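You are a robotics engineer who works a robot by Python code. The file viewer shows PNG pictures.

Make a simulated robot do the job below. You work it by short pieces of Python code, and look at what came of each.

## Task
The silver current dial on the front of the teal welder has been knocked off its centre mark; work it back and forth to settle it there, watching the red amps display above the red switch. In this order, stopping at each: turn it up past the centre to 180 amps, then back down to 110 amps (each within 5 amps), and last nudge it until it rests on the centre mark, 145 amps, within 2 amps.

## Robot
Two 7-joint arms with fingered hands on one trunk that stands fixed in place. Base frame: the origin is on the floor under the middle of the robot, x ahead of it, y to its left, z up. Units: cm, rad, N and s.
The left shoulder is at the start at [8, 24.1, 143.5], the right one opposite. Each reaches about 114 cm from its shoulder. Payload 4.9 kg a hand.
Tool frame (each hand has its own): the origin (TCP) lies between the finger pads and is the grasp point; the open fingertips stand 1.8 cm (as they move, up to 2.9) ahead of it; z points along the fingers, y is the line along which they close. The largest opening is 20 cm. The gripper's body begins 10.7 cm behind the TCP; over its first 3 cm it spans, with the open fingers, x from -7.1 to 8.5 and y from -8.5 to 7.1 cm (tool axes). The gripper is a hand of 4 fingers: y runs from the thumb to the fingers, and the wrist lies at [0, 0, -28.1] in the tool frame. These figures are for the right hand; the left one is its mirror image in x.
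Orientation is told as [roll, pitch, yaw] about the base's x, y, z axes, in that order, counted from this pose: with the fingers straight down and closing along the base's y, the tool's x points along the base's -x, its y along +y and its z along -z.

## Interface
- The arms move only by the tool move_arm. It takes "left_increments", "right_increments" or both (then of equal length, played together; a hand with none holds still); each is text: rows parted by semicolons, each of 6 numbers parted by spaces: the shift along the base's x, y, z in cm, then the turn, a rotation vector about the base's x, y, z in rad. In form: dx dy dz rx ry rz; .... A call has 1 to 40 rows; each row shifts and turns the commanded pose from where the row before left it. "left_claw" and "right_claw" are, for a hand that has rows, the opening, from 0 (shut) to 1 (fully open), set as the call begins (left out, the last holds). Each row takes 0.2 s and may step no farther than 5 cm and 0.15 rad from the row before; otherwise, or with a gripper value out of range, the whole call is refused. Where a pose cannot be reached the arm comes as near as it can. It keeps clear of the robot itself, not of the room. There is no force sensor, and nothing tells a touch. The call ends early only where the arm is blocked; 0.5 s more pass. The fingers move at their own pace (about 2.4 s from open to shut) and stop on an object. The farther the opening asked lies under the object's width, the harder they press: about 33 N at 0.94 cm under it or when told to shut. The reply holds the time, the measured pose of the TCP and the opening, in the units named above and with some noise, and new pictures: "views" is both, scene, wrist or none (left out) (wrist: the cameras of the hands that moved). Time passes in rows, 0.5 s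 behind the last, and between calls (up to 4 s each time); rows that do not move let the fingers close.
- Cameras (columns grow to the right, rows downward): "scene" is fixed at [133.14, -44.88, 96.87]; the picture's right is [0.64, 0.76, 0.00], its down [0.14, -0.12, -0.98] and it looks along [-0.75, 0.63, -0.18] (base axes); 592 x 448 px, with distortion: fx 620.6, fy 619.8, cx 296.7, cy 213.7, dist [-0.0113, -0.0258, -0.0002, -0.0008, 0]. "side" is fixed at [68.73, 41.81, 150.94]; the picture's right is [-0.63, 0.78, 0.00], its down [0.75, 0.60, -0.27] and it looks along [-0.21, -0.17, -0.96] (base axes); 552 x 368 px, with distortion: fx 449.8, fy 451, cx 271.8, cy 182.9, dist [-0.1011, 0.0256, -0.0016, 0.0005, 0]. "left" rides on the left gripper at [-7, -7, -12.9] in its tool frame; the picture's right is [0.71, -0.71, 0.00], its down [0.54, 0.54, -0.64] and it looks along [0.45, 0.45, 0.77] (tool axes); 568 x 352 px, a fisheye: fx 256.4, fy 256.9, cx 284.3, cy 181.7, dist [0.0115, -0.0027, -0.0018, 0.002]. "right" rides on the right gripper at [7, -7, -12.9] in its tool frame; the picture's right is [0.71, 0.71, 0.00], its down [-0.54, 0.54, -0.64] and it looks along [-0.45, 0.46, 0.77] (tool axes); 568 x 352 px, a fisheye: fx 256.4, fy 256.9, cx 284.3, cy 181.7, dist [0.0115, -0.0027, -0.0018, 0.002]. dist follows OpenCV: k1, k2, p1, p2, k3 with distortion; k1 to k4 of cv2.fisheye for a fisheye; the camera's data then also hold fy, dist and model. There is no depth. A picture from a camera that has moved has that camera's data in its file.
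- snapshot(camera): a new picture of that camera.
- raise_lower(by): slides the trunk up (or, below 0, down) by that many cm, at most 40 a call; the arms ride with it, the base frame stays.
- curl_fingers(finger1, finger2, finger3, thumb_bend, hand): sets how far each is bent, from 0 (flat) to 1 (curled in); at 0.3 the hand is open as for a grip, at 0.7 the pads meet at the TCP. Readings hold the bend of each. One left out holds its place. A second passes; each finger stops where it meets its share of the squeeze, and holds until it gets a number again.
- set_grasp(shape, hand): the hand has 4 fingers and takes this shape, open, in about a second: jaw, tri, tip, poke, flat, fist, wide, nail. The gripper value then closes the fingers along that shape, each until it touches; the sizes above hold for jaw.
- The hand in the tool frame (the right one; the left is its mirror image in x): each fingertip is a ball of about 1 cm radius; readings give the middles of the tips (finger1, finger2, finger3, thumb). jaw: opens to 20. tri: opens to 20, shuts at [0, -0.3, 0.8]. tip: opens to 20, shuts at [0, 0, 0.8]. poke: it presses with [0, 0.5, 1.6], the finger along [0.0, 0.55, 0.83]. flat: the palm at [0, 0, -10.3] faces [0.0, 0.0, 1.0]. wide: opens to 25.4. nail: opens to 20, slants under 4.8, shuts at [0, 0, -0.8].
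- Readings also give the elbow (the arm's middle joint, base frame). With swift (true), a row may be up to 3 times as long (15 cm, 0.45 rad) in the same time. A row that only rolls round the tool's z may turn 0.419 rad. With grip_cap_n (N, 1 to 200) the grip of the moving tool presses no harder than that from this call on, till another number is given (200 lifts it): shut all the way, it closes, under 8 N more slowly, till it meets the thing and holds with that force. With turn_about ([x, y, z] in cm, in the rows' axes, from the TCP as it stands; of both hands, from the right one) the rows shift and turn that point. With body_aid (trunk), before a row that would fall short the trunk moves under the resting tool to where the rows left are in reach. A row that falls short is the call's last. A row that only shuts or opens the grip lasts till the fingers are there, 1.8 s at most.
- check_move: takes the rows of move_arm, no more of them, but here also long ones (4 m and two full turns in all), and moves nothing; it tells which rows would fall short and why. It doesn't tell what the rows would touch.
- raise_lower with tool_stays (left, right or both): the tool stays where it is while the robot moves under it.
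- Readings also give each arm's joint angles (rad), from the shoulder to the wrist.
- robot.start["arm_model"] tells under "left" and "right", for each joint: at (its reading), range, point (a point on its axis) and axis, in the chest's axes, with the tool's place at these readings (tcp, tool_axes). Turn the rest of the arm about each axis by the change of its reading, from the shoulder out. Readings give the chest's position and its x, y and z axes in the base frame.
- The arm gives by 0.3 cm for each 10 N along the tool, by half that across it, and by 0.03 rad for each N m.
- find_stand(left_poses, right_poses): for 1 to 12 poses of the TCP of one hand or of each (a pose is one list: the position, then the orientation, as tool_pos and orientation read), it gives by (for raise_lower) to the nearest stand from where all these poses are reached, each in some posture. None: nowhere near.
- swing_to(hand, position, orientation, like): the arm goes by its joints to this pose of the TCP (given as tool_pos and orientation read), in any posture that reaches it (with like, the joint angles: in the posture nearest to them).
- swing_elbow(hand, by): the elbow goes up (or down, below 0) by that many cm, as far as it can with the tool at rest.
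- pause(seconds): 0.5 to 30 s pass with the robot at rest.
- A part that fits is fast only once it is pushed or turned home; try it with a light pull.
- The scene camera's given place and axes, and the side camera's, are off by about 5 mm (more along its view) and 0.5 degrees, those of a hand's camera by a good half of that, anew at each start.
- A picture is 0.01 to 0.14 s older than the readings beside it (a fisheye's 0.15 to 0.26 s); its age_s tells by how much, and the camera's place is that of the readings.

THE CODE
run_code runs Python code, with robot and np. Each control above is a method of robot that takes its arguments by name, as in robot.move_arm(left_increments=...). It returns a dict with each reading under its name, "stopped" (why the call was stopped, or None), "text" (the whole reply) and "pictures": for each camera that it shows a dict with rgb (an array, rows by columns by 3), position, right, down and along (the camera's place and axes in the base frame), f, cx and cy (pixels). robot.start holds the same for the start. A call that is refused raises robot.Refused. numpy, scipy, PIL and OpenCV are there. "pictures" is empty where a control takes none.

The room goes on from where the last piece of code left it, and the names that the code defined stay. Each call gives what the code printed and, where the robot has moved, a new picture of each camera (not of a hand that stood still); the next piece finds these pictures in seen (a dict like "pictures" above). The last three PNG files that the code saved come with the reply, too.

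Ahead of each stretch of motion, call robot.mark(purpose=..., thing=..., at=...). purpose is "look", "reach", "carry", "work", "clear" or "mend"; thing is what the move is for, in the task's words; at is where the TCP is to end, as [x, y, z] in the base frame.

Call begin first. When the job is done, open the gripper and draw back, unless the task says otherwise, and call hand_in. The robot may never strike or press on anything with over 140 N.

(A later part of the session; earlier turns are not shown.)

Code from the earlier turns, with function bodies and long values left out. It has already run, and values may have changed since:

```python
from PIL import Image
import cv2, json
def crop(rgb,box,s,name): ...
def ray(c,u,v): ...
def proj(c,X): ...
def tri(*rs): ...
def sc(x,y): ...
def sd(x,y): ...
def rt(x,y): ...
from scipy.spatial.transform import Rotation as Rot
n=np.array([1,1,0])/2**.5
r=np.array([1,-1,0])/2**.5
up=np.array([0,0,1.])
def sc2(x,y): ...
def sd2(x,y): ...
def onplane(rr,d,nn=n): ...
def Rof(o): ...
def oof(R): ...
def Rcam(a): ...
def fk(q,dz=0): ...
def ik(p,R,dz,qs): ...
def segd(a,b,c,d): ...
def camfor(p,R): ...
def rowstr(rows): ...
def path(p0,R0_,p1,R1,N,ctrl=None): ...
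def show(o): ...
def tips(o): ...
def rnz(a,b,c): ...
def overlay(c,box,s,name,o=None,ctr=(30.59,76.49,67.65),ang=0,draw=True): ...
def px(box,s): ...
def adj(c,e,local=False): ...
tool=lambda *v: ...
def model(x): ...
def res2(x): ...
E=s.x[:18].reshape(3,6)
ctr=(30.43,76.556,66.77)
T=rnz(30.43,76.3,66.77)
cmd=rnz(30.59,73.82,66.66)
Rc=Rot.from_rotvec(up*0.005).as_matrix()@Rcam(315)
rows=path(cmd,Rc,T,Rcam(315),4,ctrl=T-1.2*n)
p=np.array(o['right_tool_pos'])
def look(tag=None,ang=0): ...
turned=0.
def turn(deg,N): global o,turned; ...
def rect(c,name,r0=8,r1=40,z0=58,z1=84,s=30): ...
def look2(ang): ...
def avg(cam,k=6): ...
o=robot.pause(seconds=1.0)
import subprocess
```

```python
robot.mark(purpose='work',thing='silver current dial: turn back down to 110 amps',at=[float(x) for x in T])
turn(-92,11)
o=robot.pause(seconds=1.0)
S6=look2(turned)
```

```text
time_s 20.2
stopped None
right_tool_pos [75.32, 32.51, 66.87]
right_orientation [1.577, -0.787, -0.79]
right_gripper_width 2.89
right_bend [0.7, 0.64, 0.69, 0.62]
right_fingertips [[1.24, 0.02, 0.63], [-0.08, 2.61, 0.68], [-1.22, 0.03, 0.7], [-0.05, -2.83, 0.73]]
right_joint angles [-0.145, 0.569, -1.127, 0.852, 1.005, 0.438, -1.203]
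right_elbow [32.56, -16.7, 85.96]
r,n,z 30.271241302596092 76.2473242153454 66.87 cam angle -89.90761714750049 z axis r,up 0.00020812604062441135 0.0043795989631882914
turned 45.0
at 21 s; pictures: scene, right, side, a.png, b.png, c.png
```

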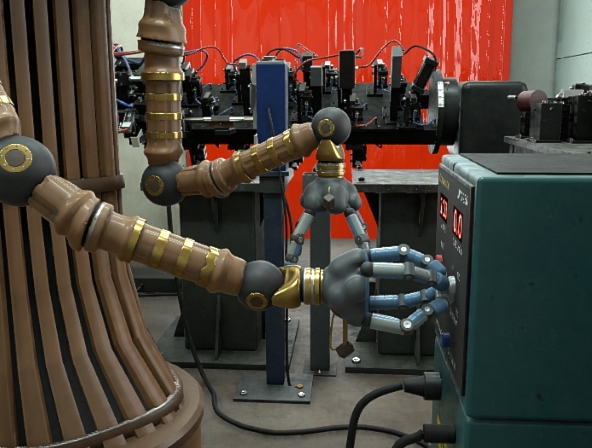

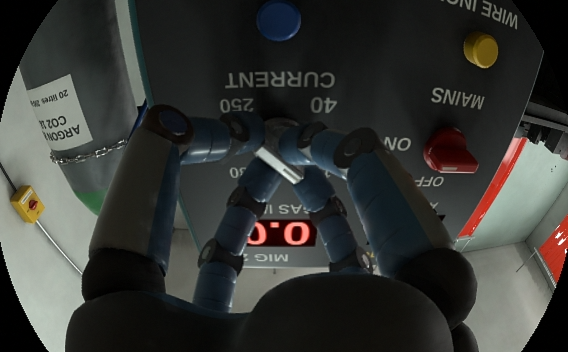

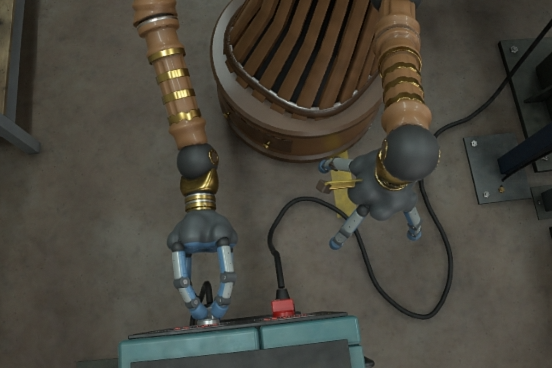

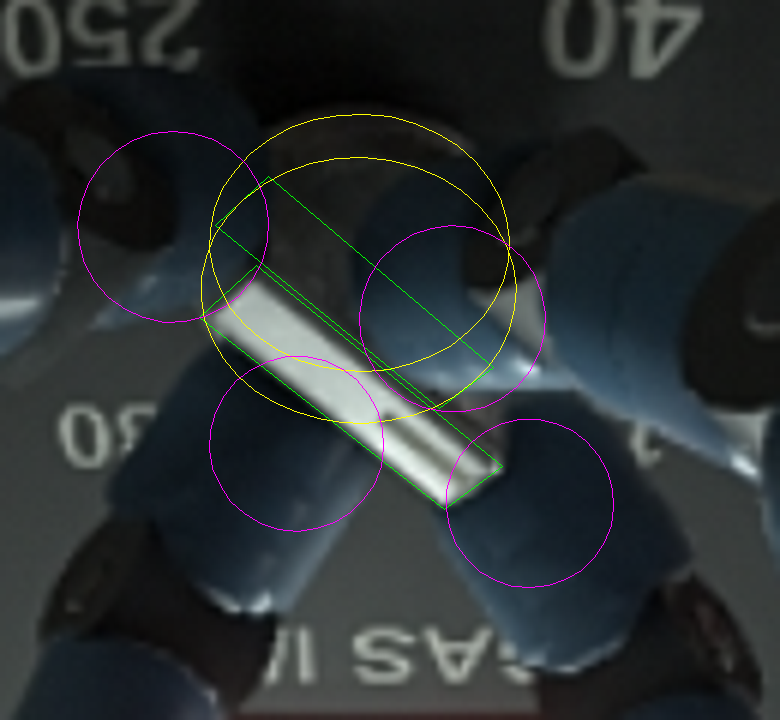

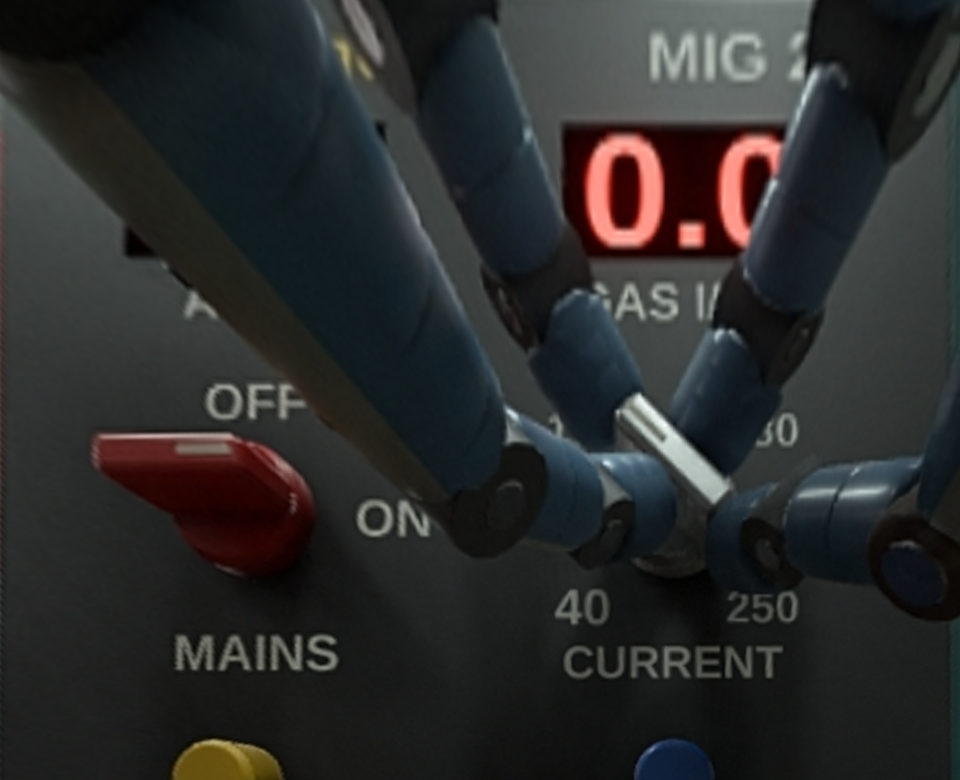

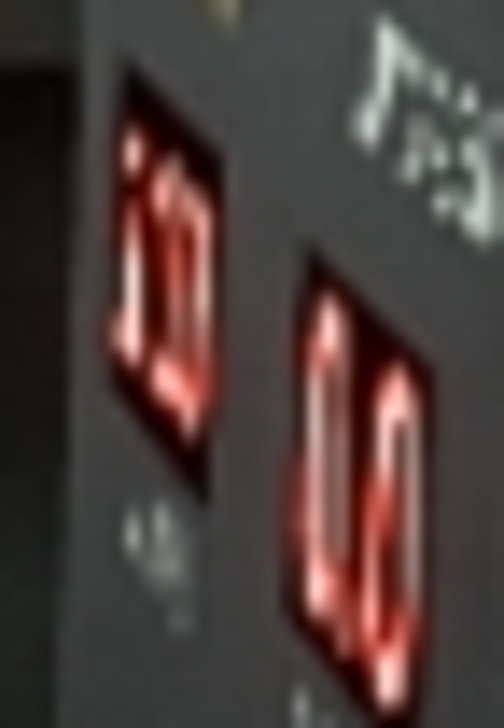

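```python
robot.mark(purpose='work',thing='silver current dial: settle on the centre mark, 145 amps',at=[float(x) for x in T])
turn(45.5,7)
S7=look2(turned)
```

```text
time_s 22.9
stopped None
right_tool_pos [75.57, 32.39, 66.84]
right_orientation [1.575, 0.009, -0.787]
right_gripper_width 2.89
right_bend [0.7, 0.64, 0.69, 0.62]
right_fingertips [[1.22, 0.03, 0.76], [0.05, 2.62, 0.74], [-1.22, 0.03, 0.7], [-0.05, -2.83, 0.73]]
right_joint angles [-0.115, 0.606, -1.241, 0.859, 1.15, 0.471, -0.469]
right_elbow [33.88, -17.06, 86.63]
r,n,z 30.532870811635114 76.33924809689965 66.84 cam angle -135.51568722563965 z axis r,up 0.001639654152779534 0.004203490577574076
turned 90.5
at 23 s; pictures: scene, right, side, a.png, b.png, c.png
```

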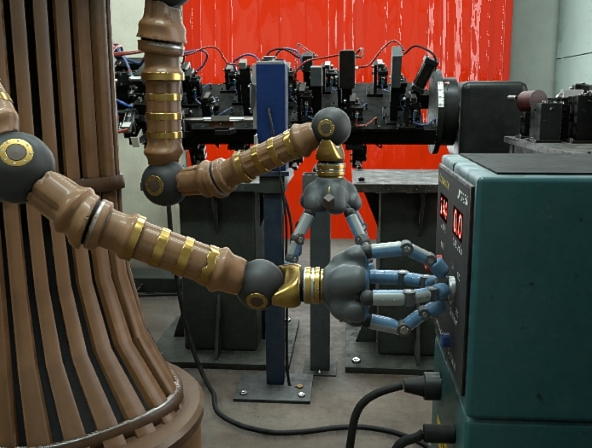

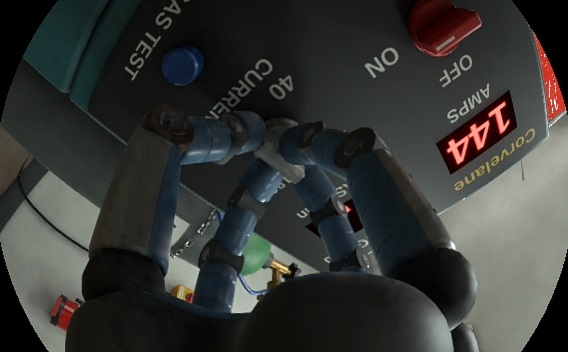

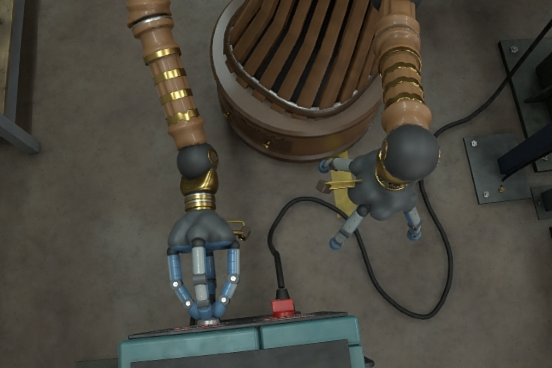

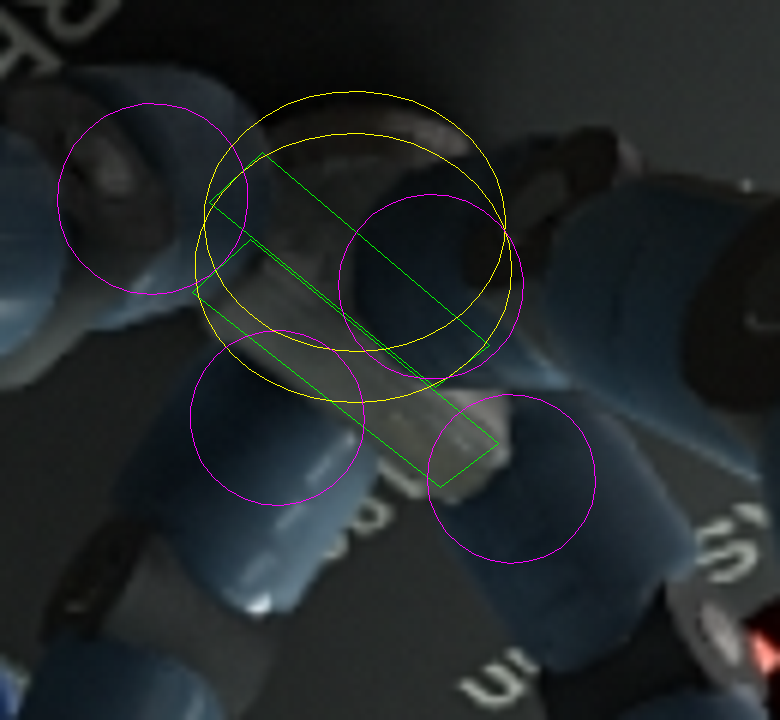

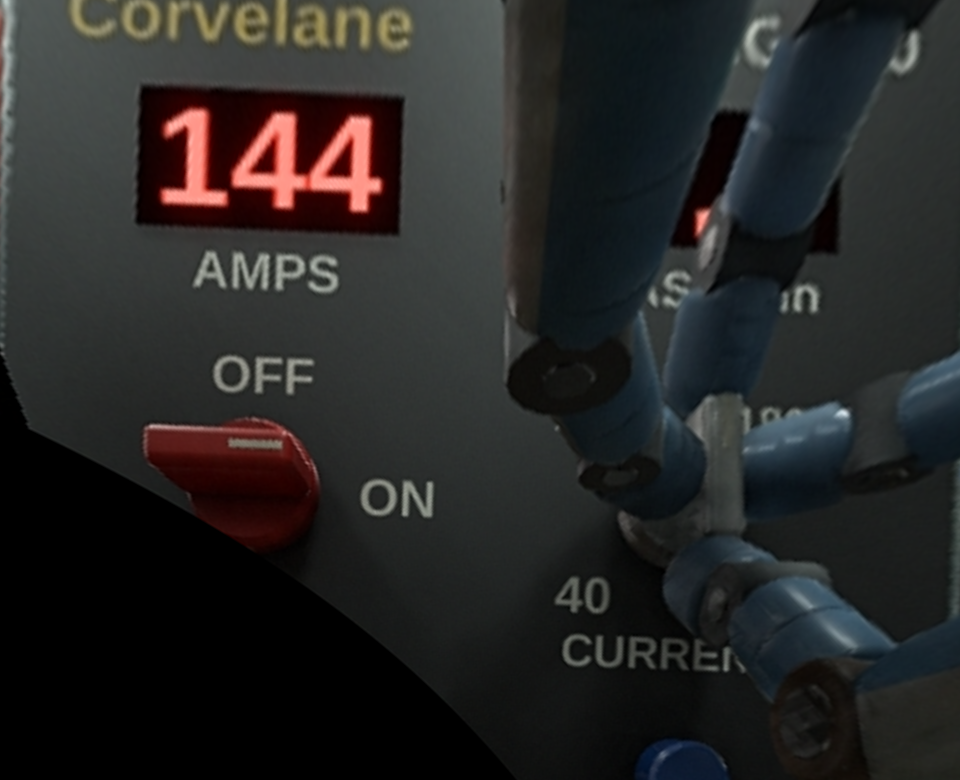

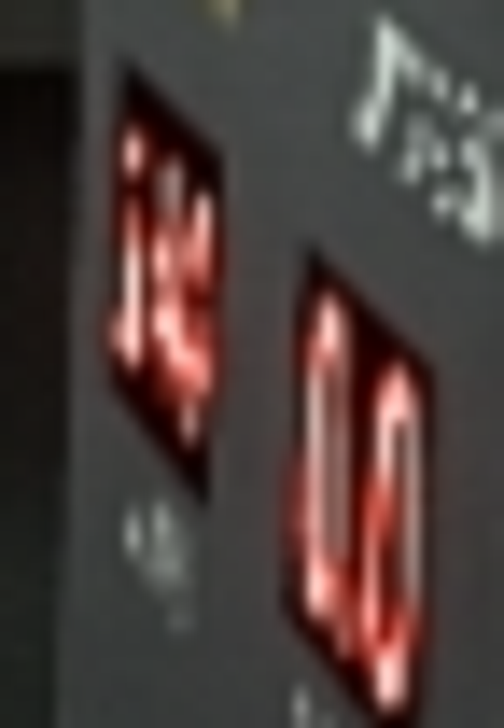

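```python
turn(1.2,2)
c=robot.snapshot(camera='right')['pictures']['right'];rect(adj(c,E[2]),'b.png');
```

```text
time_s 23.5
stopped None
right_tool_pos [75.58, 32.38, 66.85]
right_orientation [1.569, 0.032, -0.786]
right_gripper_width 2.89
right_bend [0.7, 0.64, 0.69, 0.62]
right_fingertips [[1.2, -0.07, 0.69], [0.05, 2.62, 0.74], [-1.22, 0.03, 0.7], [-0.05, -2.83, 0.73]]
right_joint angles [-0.113, 0.604, -1.241, 0.862, 1.154, 0.466, -0.452]
right_elbow [33.88, -17.19, 86.43]
r,n,z 30.54701294725885 76.33924809689967 66.85 cam angle -136.83353595149396 z axis r,up 0.000544362988938039 -0.0017954061884910555
turned 91.7
at 24 s; pictures: scene, side, b.png
```

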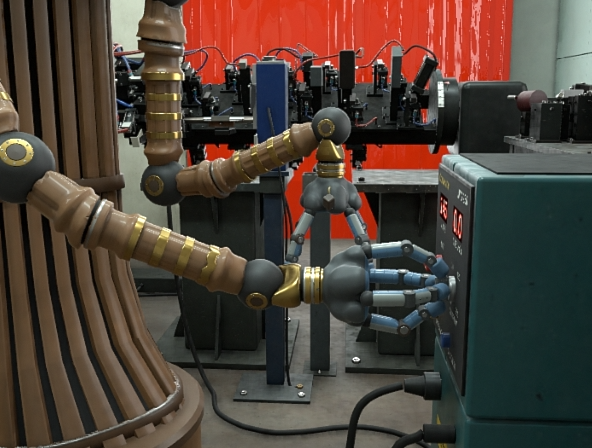

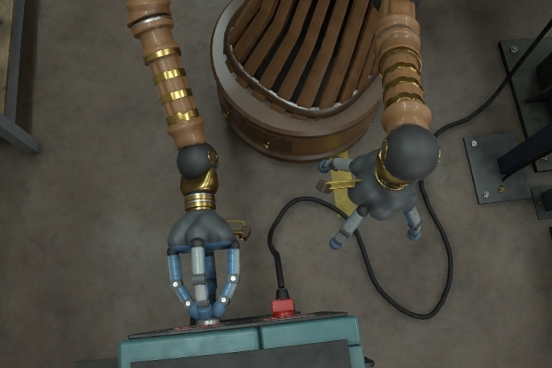

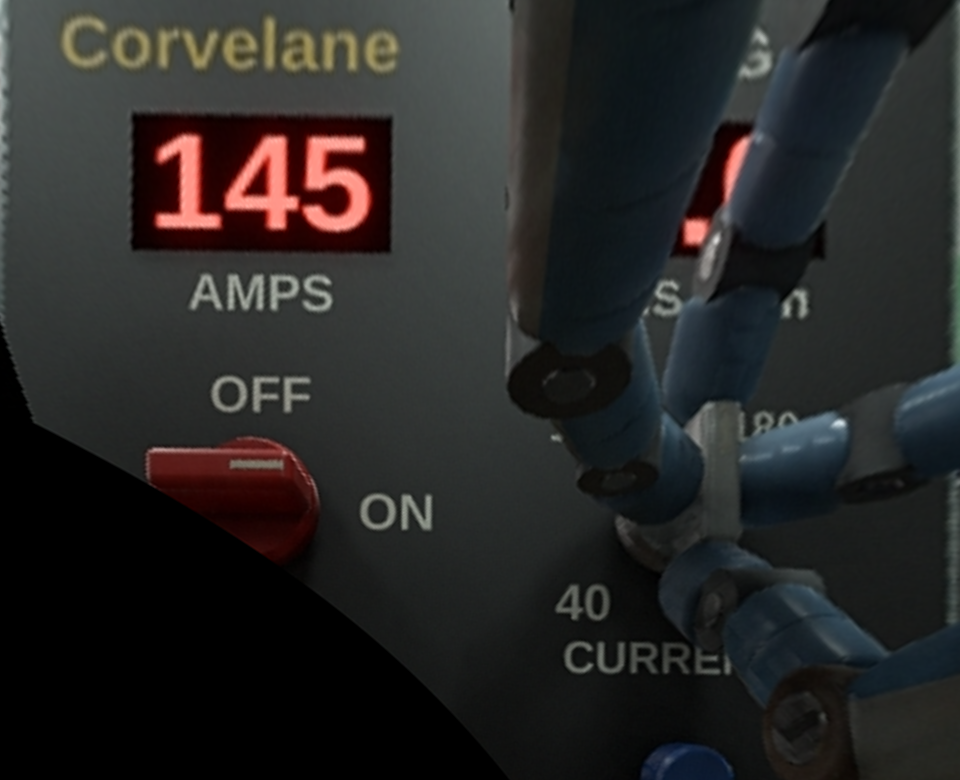

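```python
end=T-15*n
robot.mark(purpose='clear',thing='silver current dial',at=[float(x) for x in end])
o=robot.move_arm(right_increments='0 0 0 0 0 0',right_claw=0.3);show(o)
c=robot.snapshot(camera='right')['pictures']['right'];rect(adj(c,E[2]),'b.png');
```

```text
time_s 25.2
stopped None
right_tool_pos [75.36, 32.34, 66.83]
right_orientation [1.568, 0.031, -0.787]
right_gripper_width 5.99
right_bend [0.58, 0.58, 0.58, 0.58]
right_fingertips [[3.99, 0.08, 0.79], [-0.02, 4.01, 0.85], [-3.9, 0.01, 0.72], [0.0, -4.0, 0.77]]
right_joint angles [-0.11, 0.602, -1.241, 0.866, 1.154, 0.464, -0.454]
right_elbow [33.73, -17.62, 86.28]
r,n,z 30.419733726645266 76.15540033379116 66.83 cam angle -136.77636876939025 z axis r,up 0.001515157631872614 -0.002794979624936522
at 25 s; pictures: scene, right, side, b.png
```

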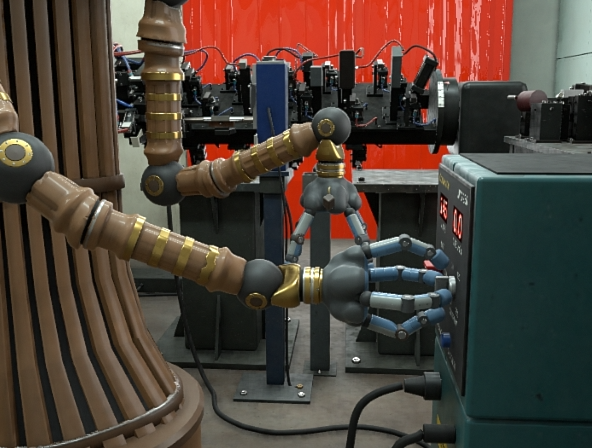

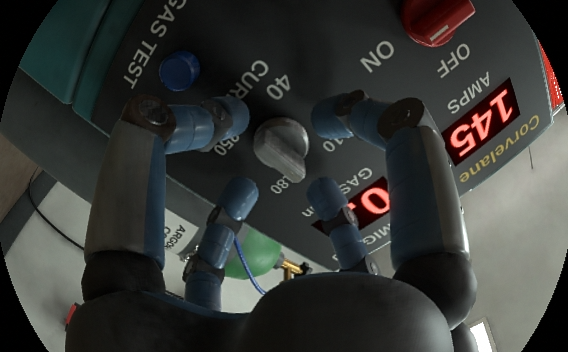

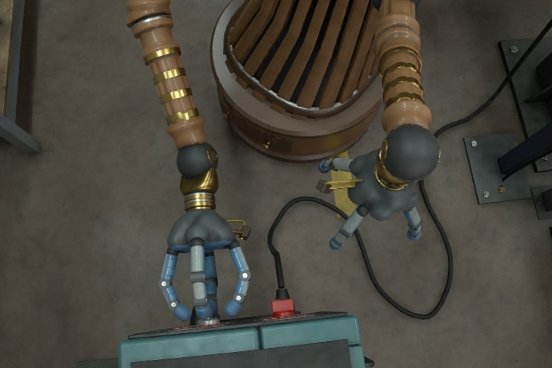

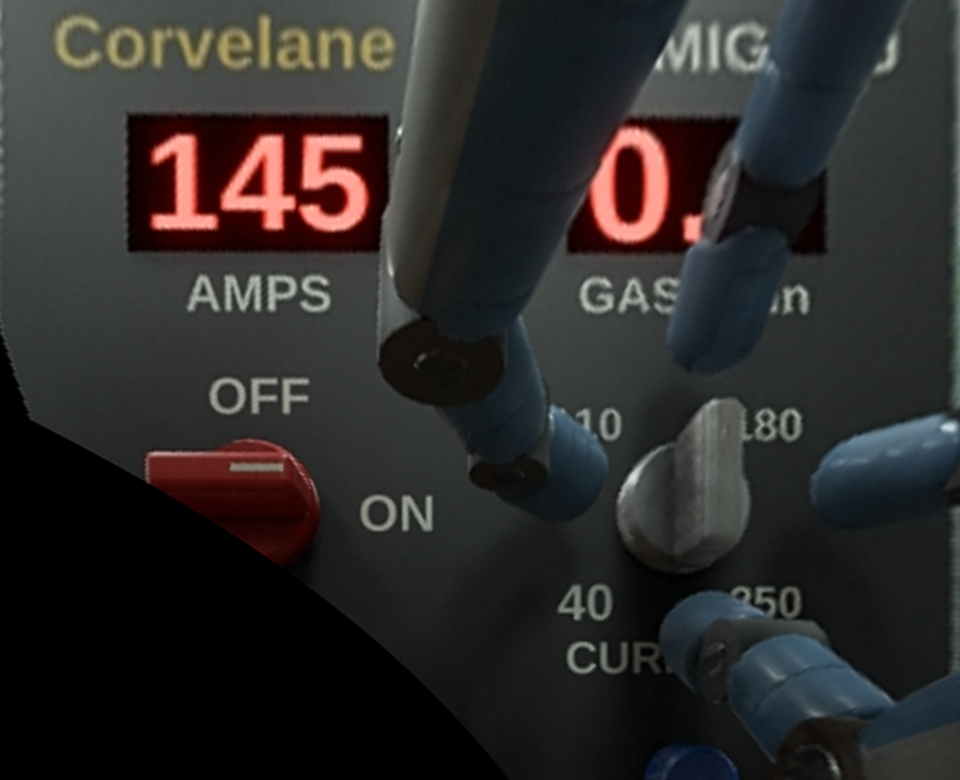

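```python
rows=[np.r_[-d*n,0,0,0] for d in (1.8,2.7,3,3,2.4,1.4,0.7)]
o=robot.move_arm(right_increments=rowstr(rows),right_claw=0.55);show(o)
S8=look2(90)
```

```text
time_s 27.0
stopped None
right_tool_pos [64.69, 21.88, 66.81]
right_orientation [1.568, 0.031, -0.787]
right_gripper_width 10.95
right_bend [0.48, 0.48, 0.48, 0.48]
right_fingertips [[6.46, 0.0, 0.72], [0.0, 6.37, 0.83], [-6.55, -0.01, 0.75], [0.01, -6.42, 0.79]]
right_joint angles [0.705, 0.278, -1.681, 1.386, 0.871, 0.25, -0.545]
right_elbow [19.54, -28.73, 79.21]
r,n,z 30.271241302596096 61.21423404731941 66.81 cam angle -136.77636876939025 z axis r,up 0.001515157631872614 -0.002794979624936522
at 27 s; pictures: scene, right, side, a.png, b.png, c.png
```

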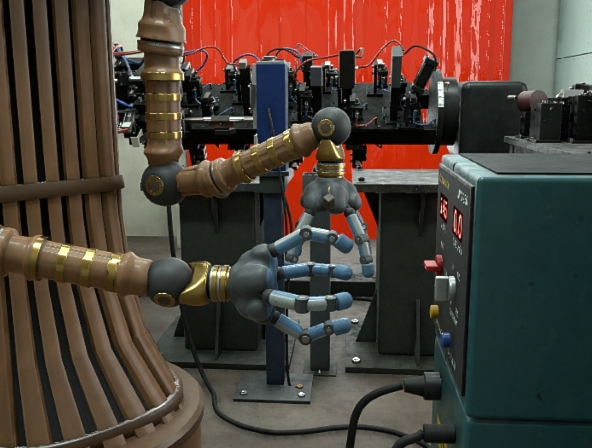

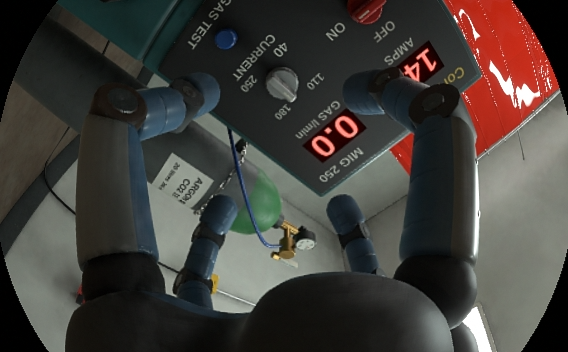

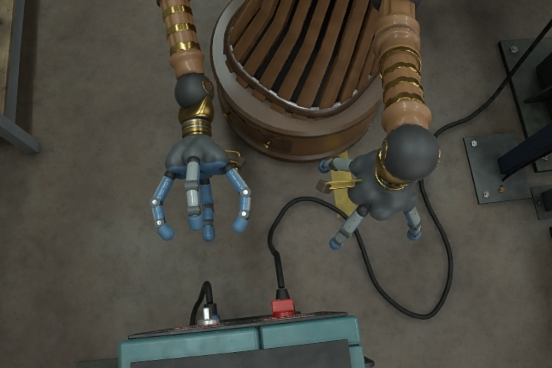

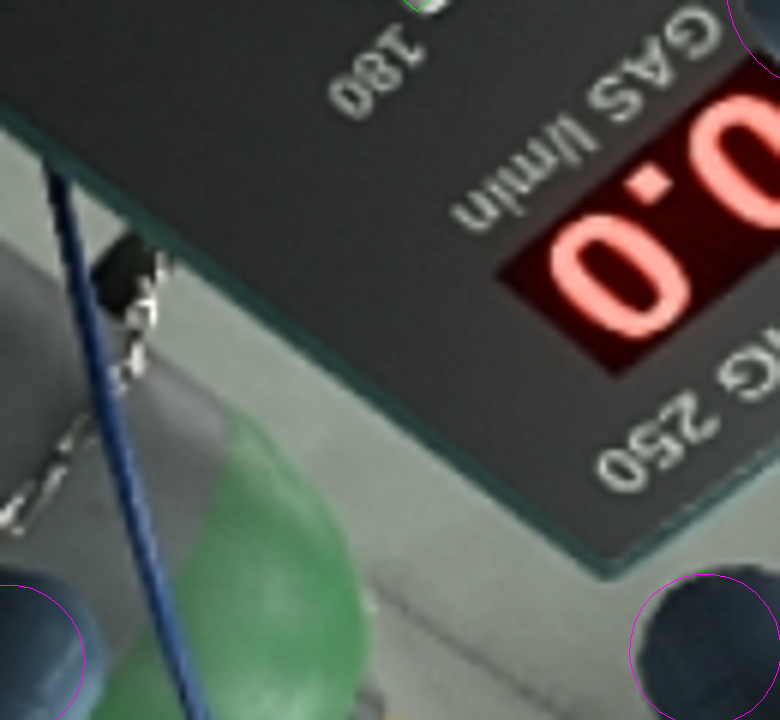

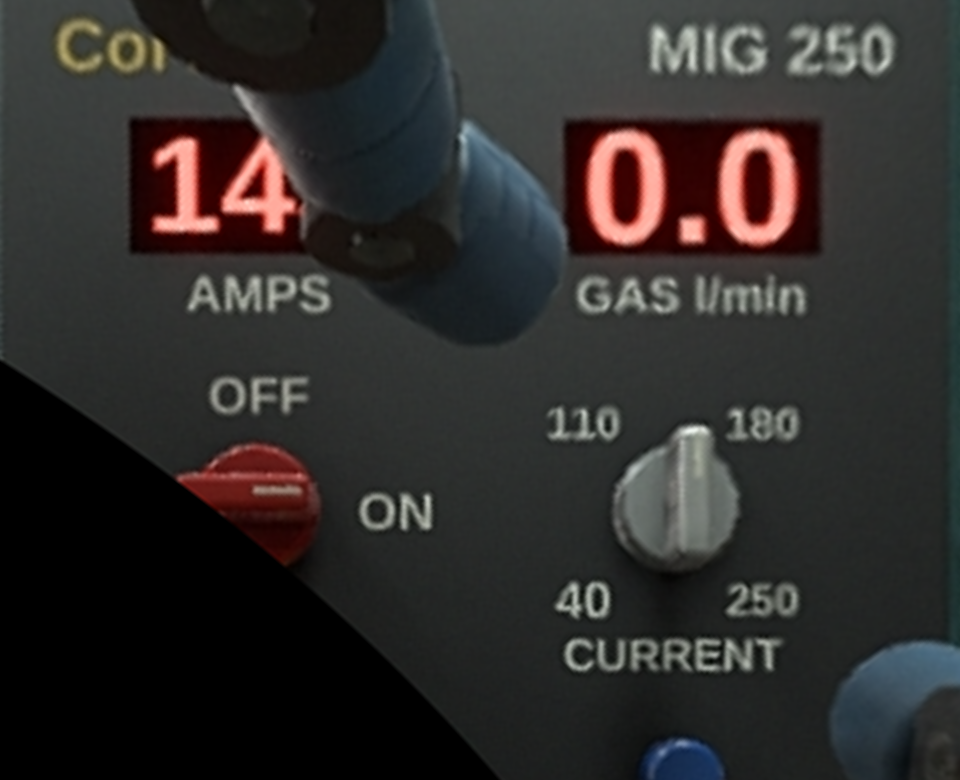

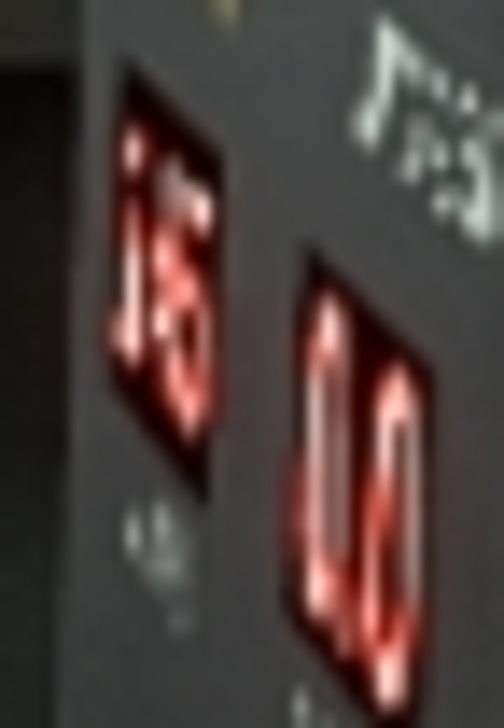

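Request:
hand_in()

```text
Handed in.
```

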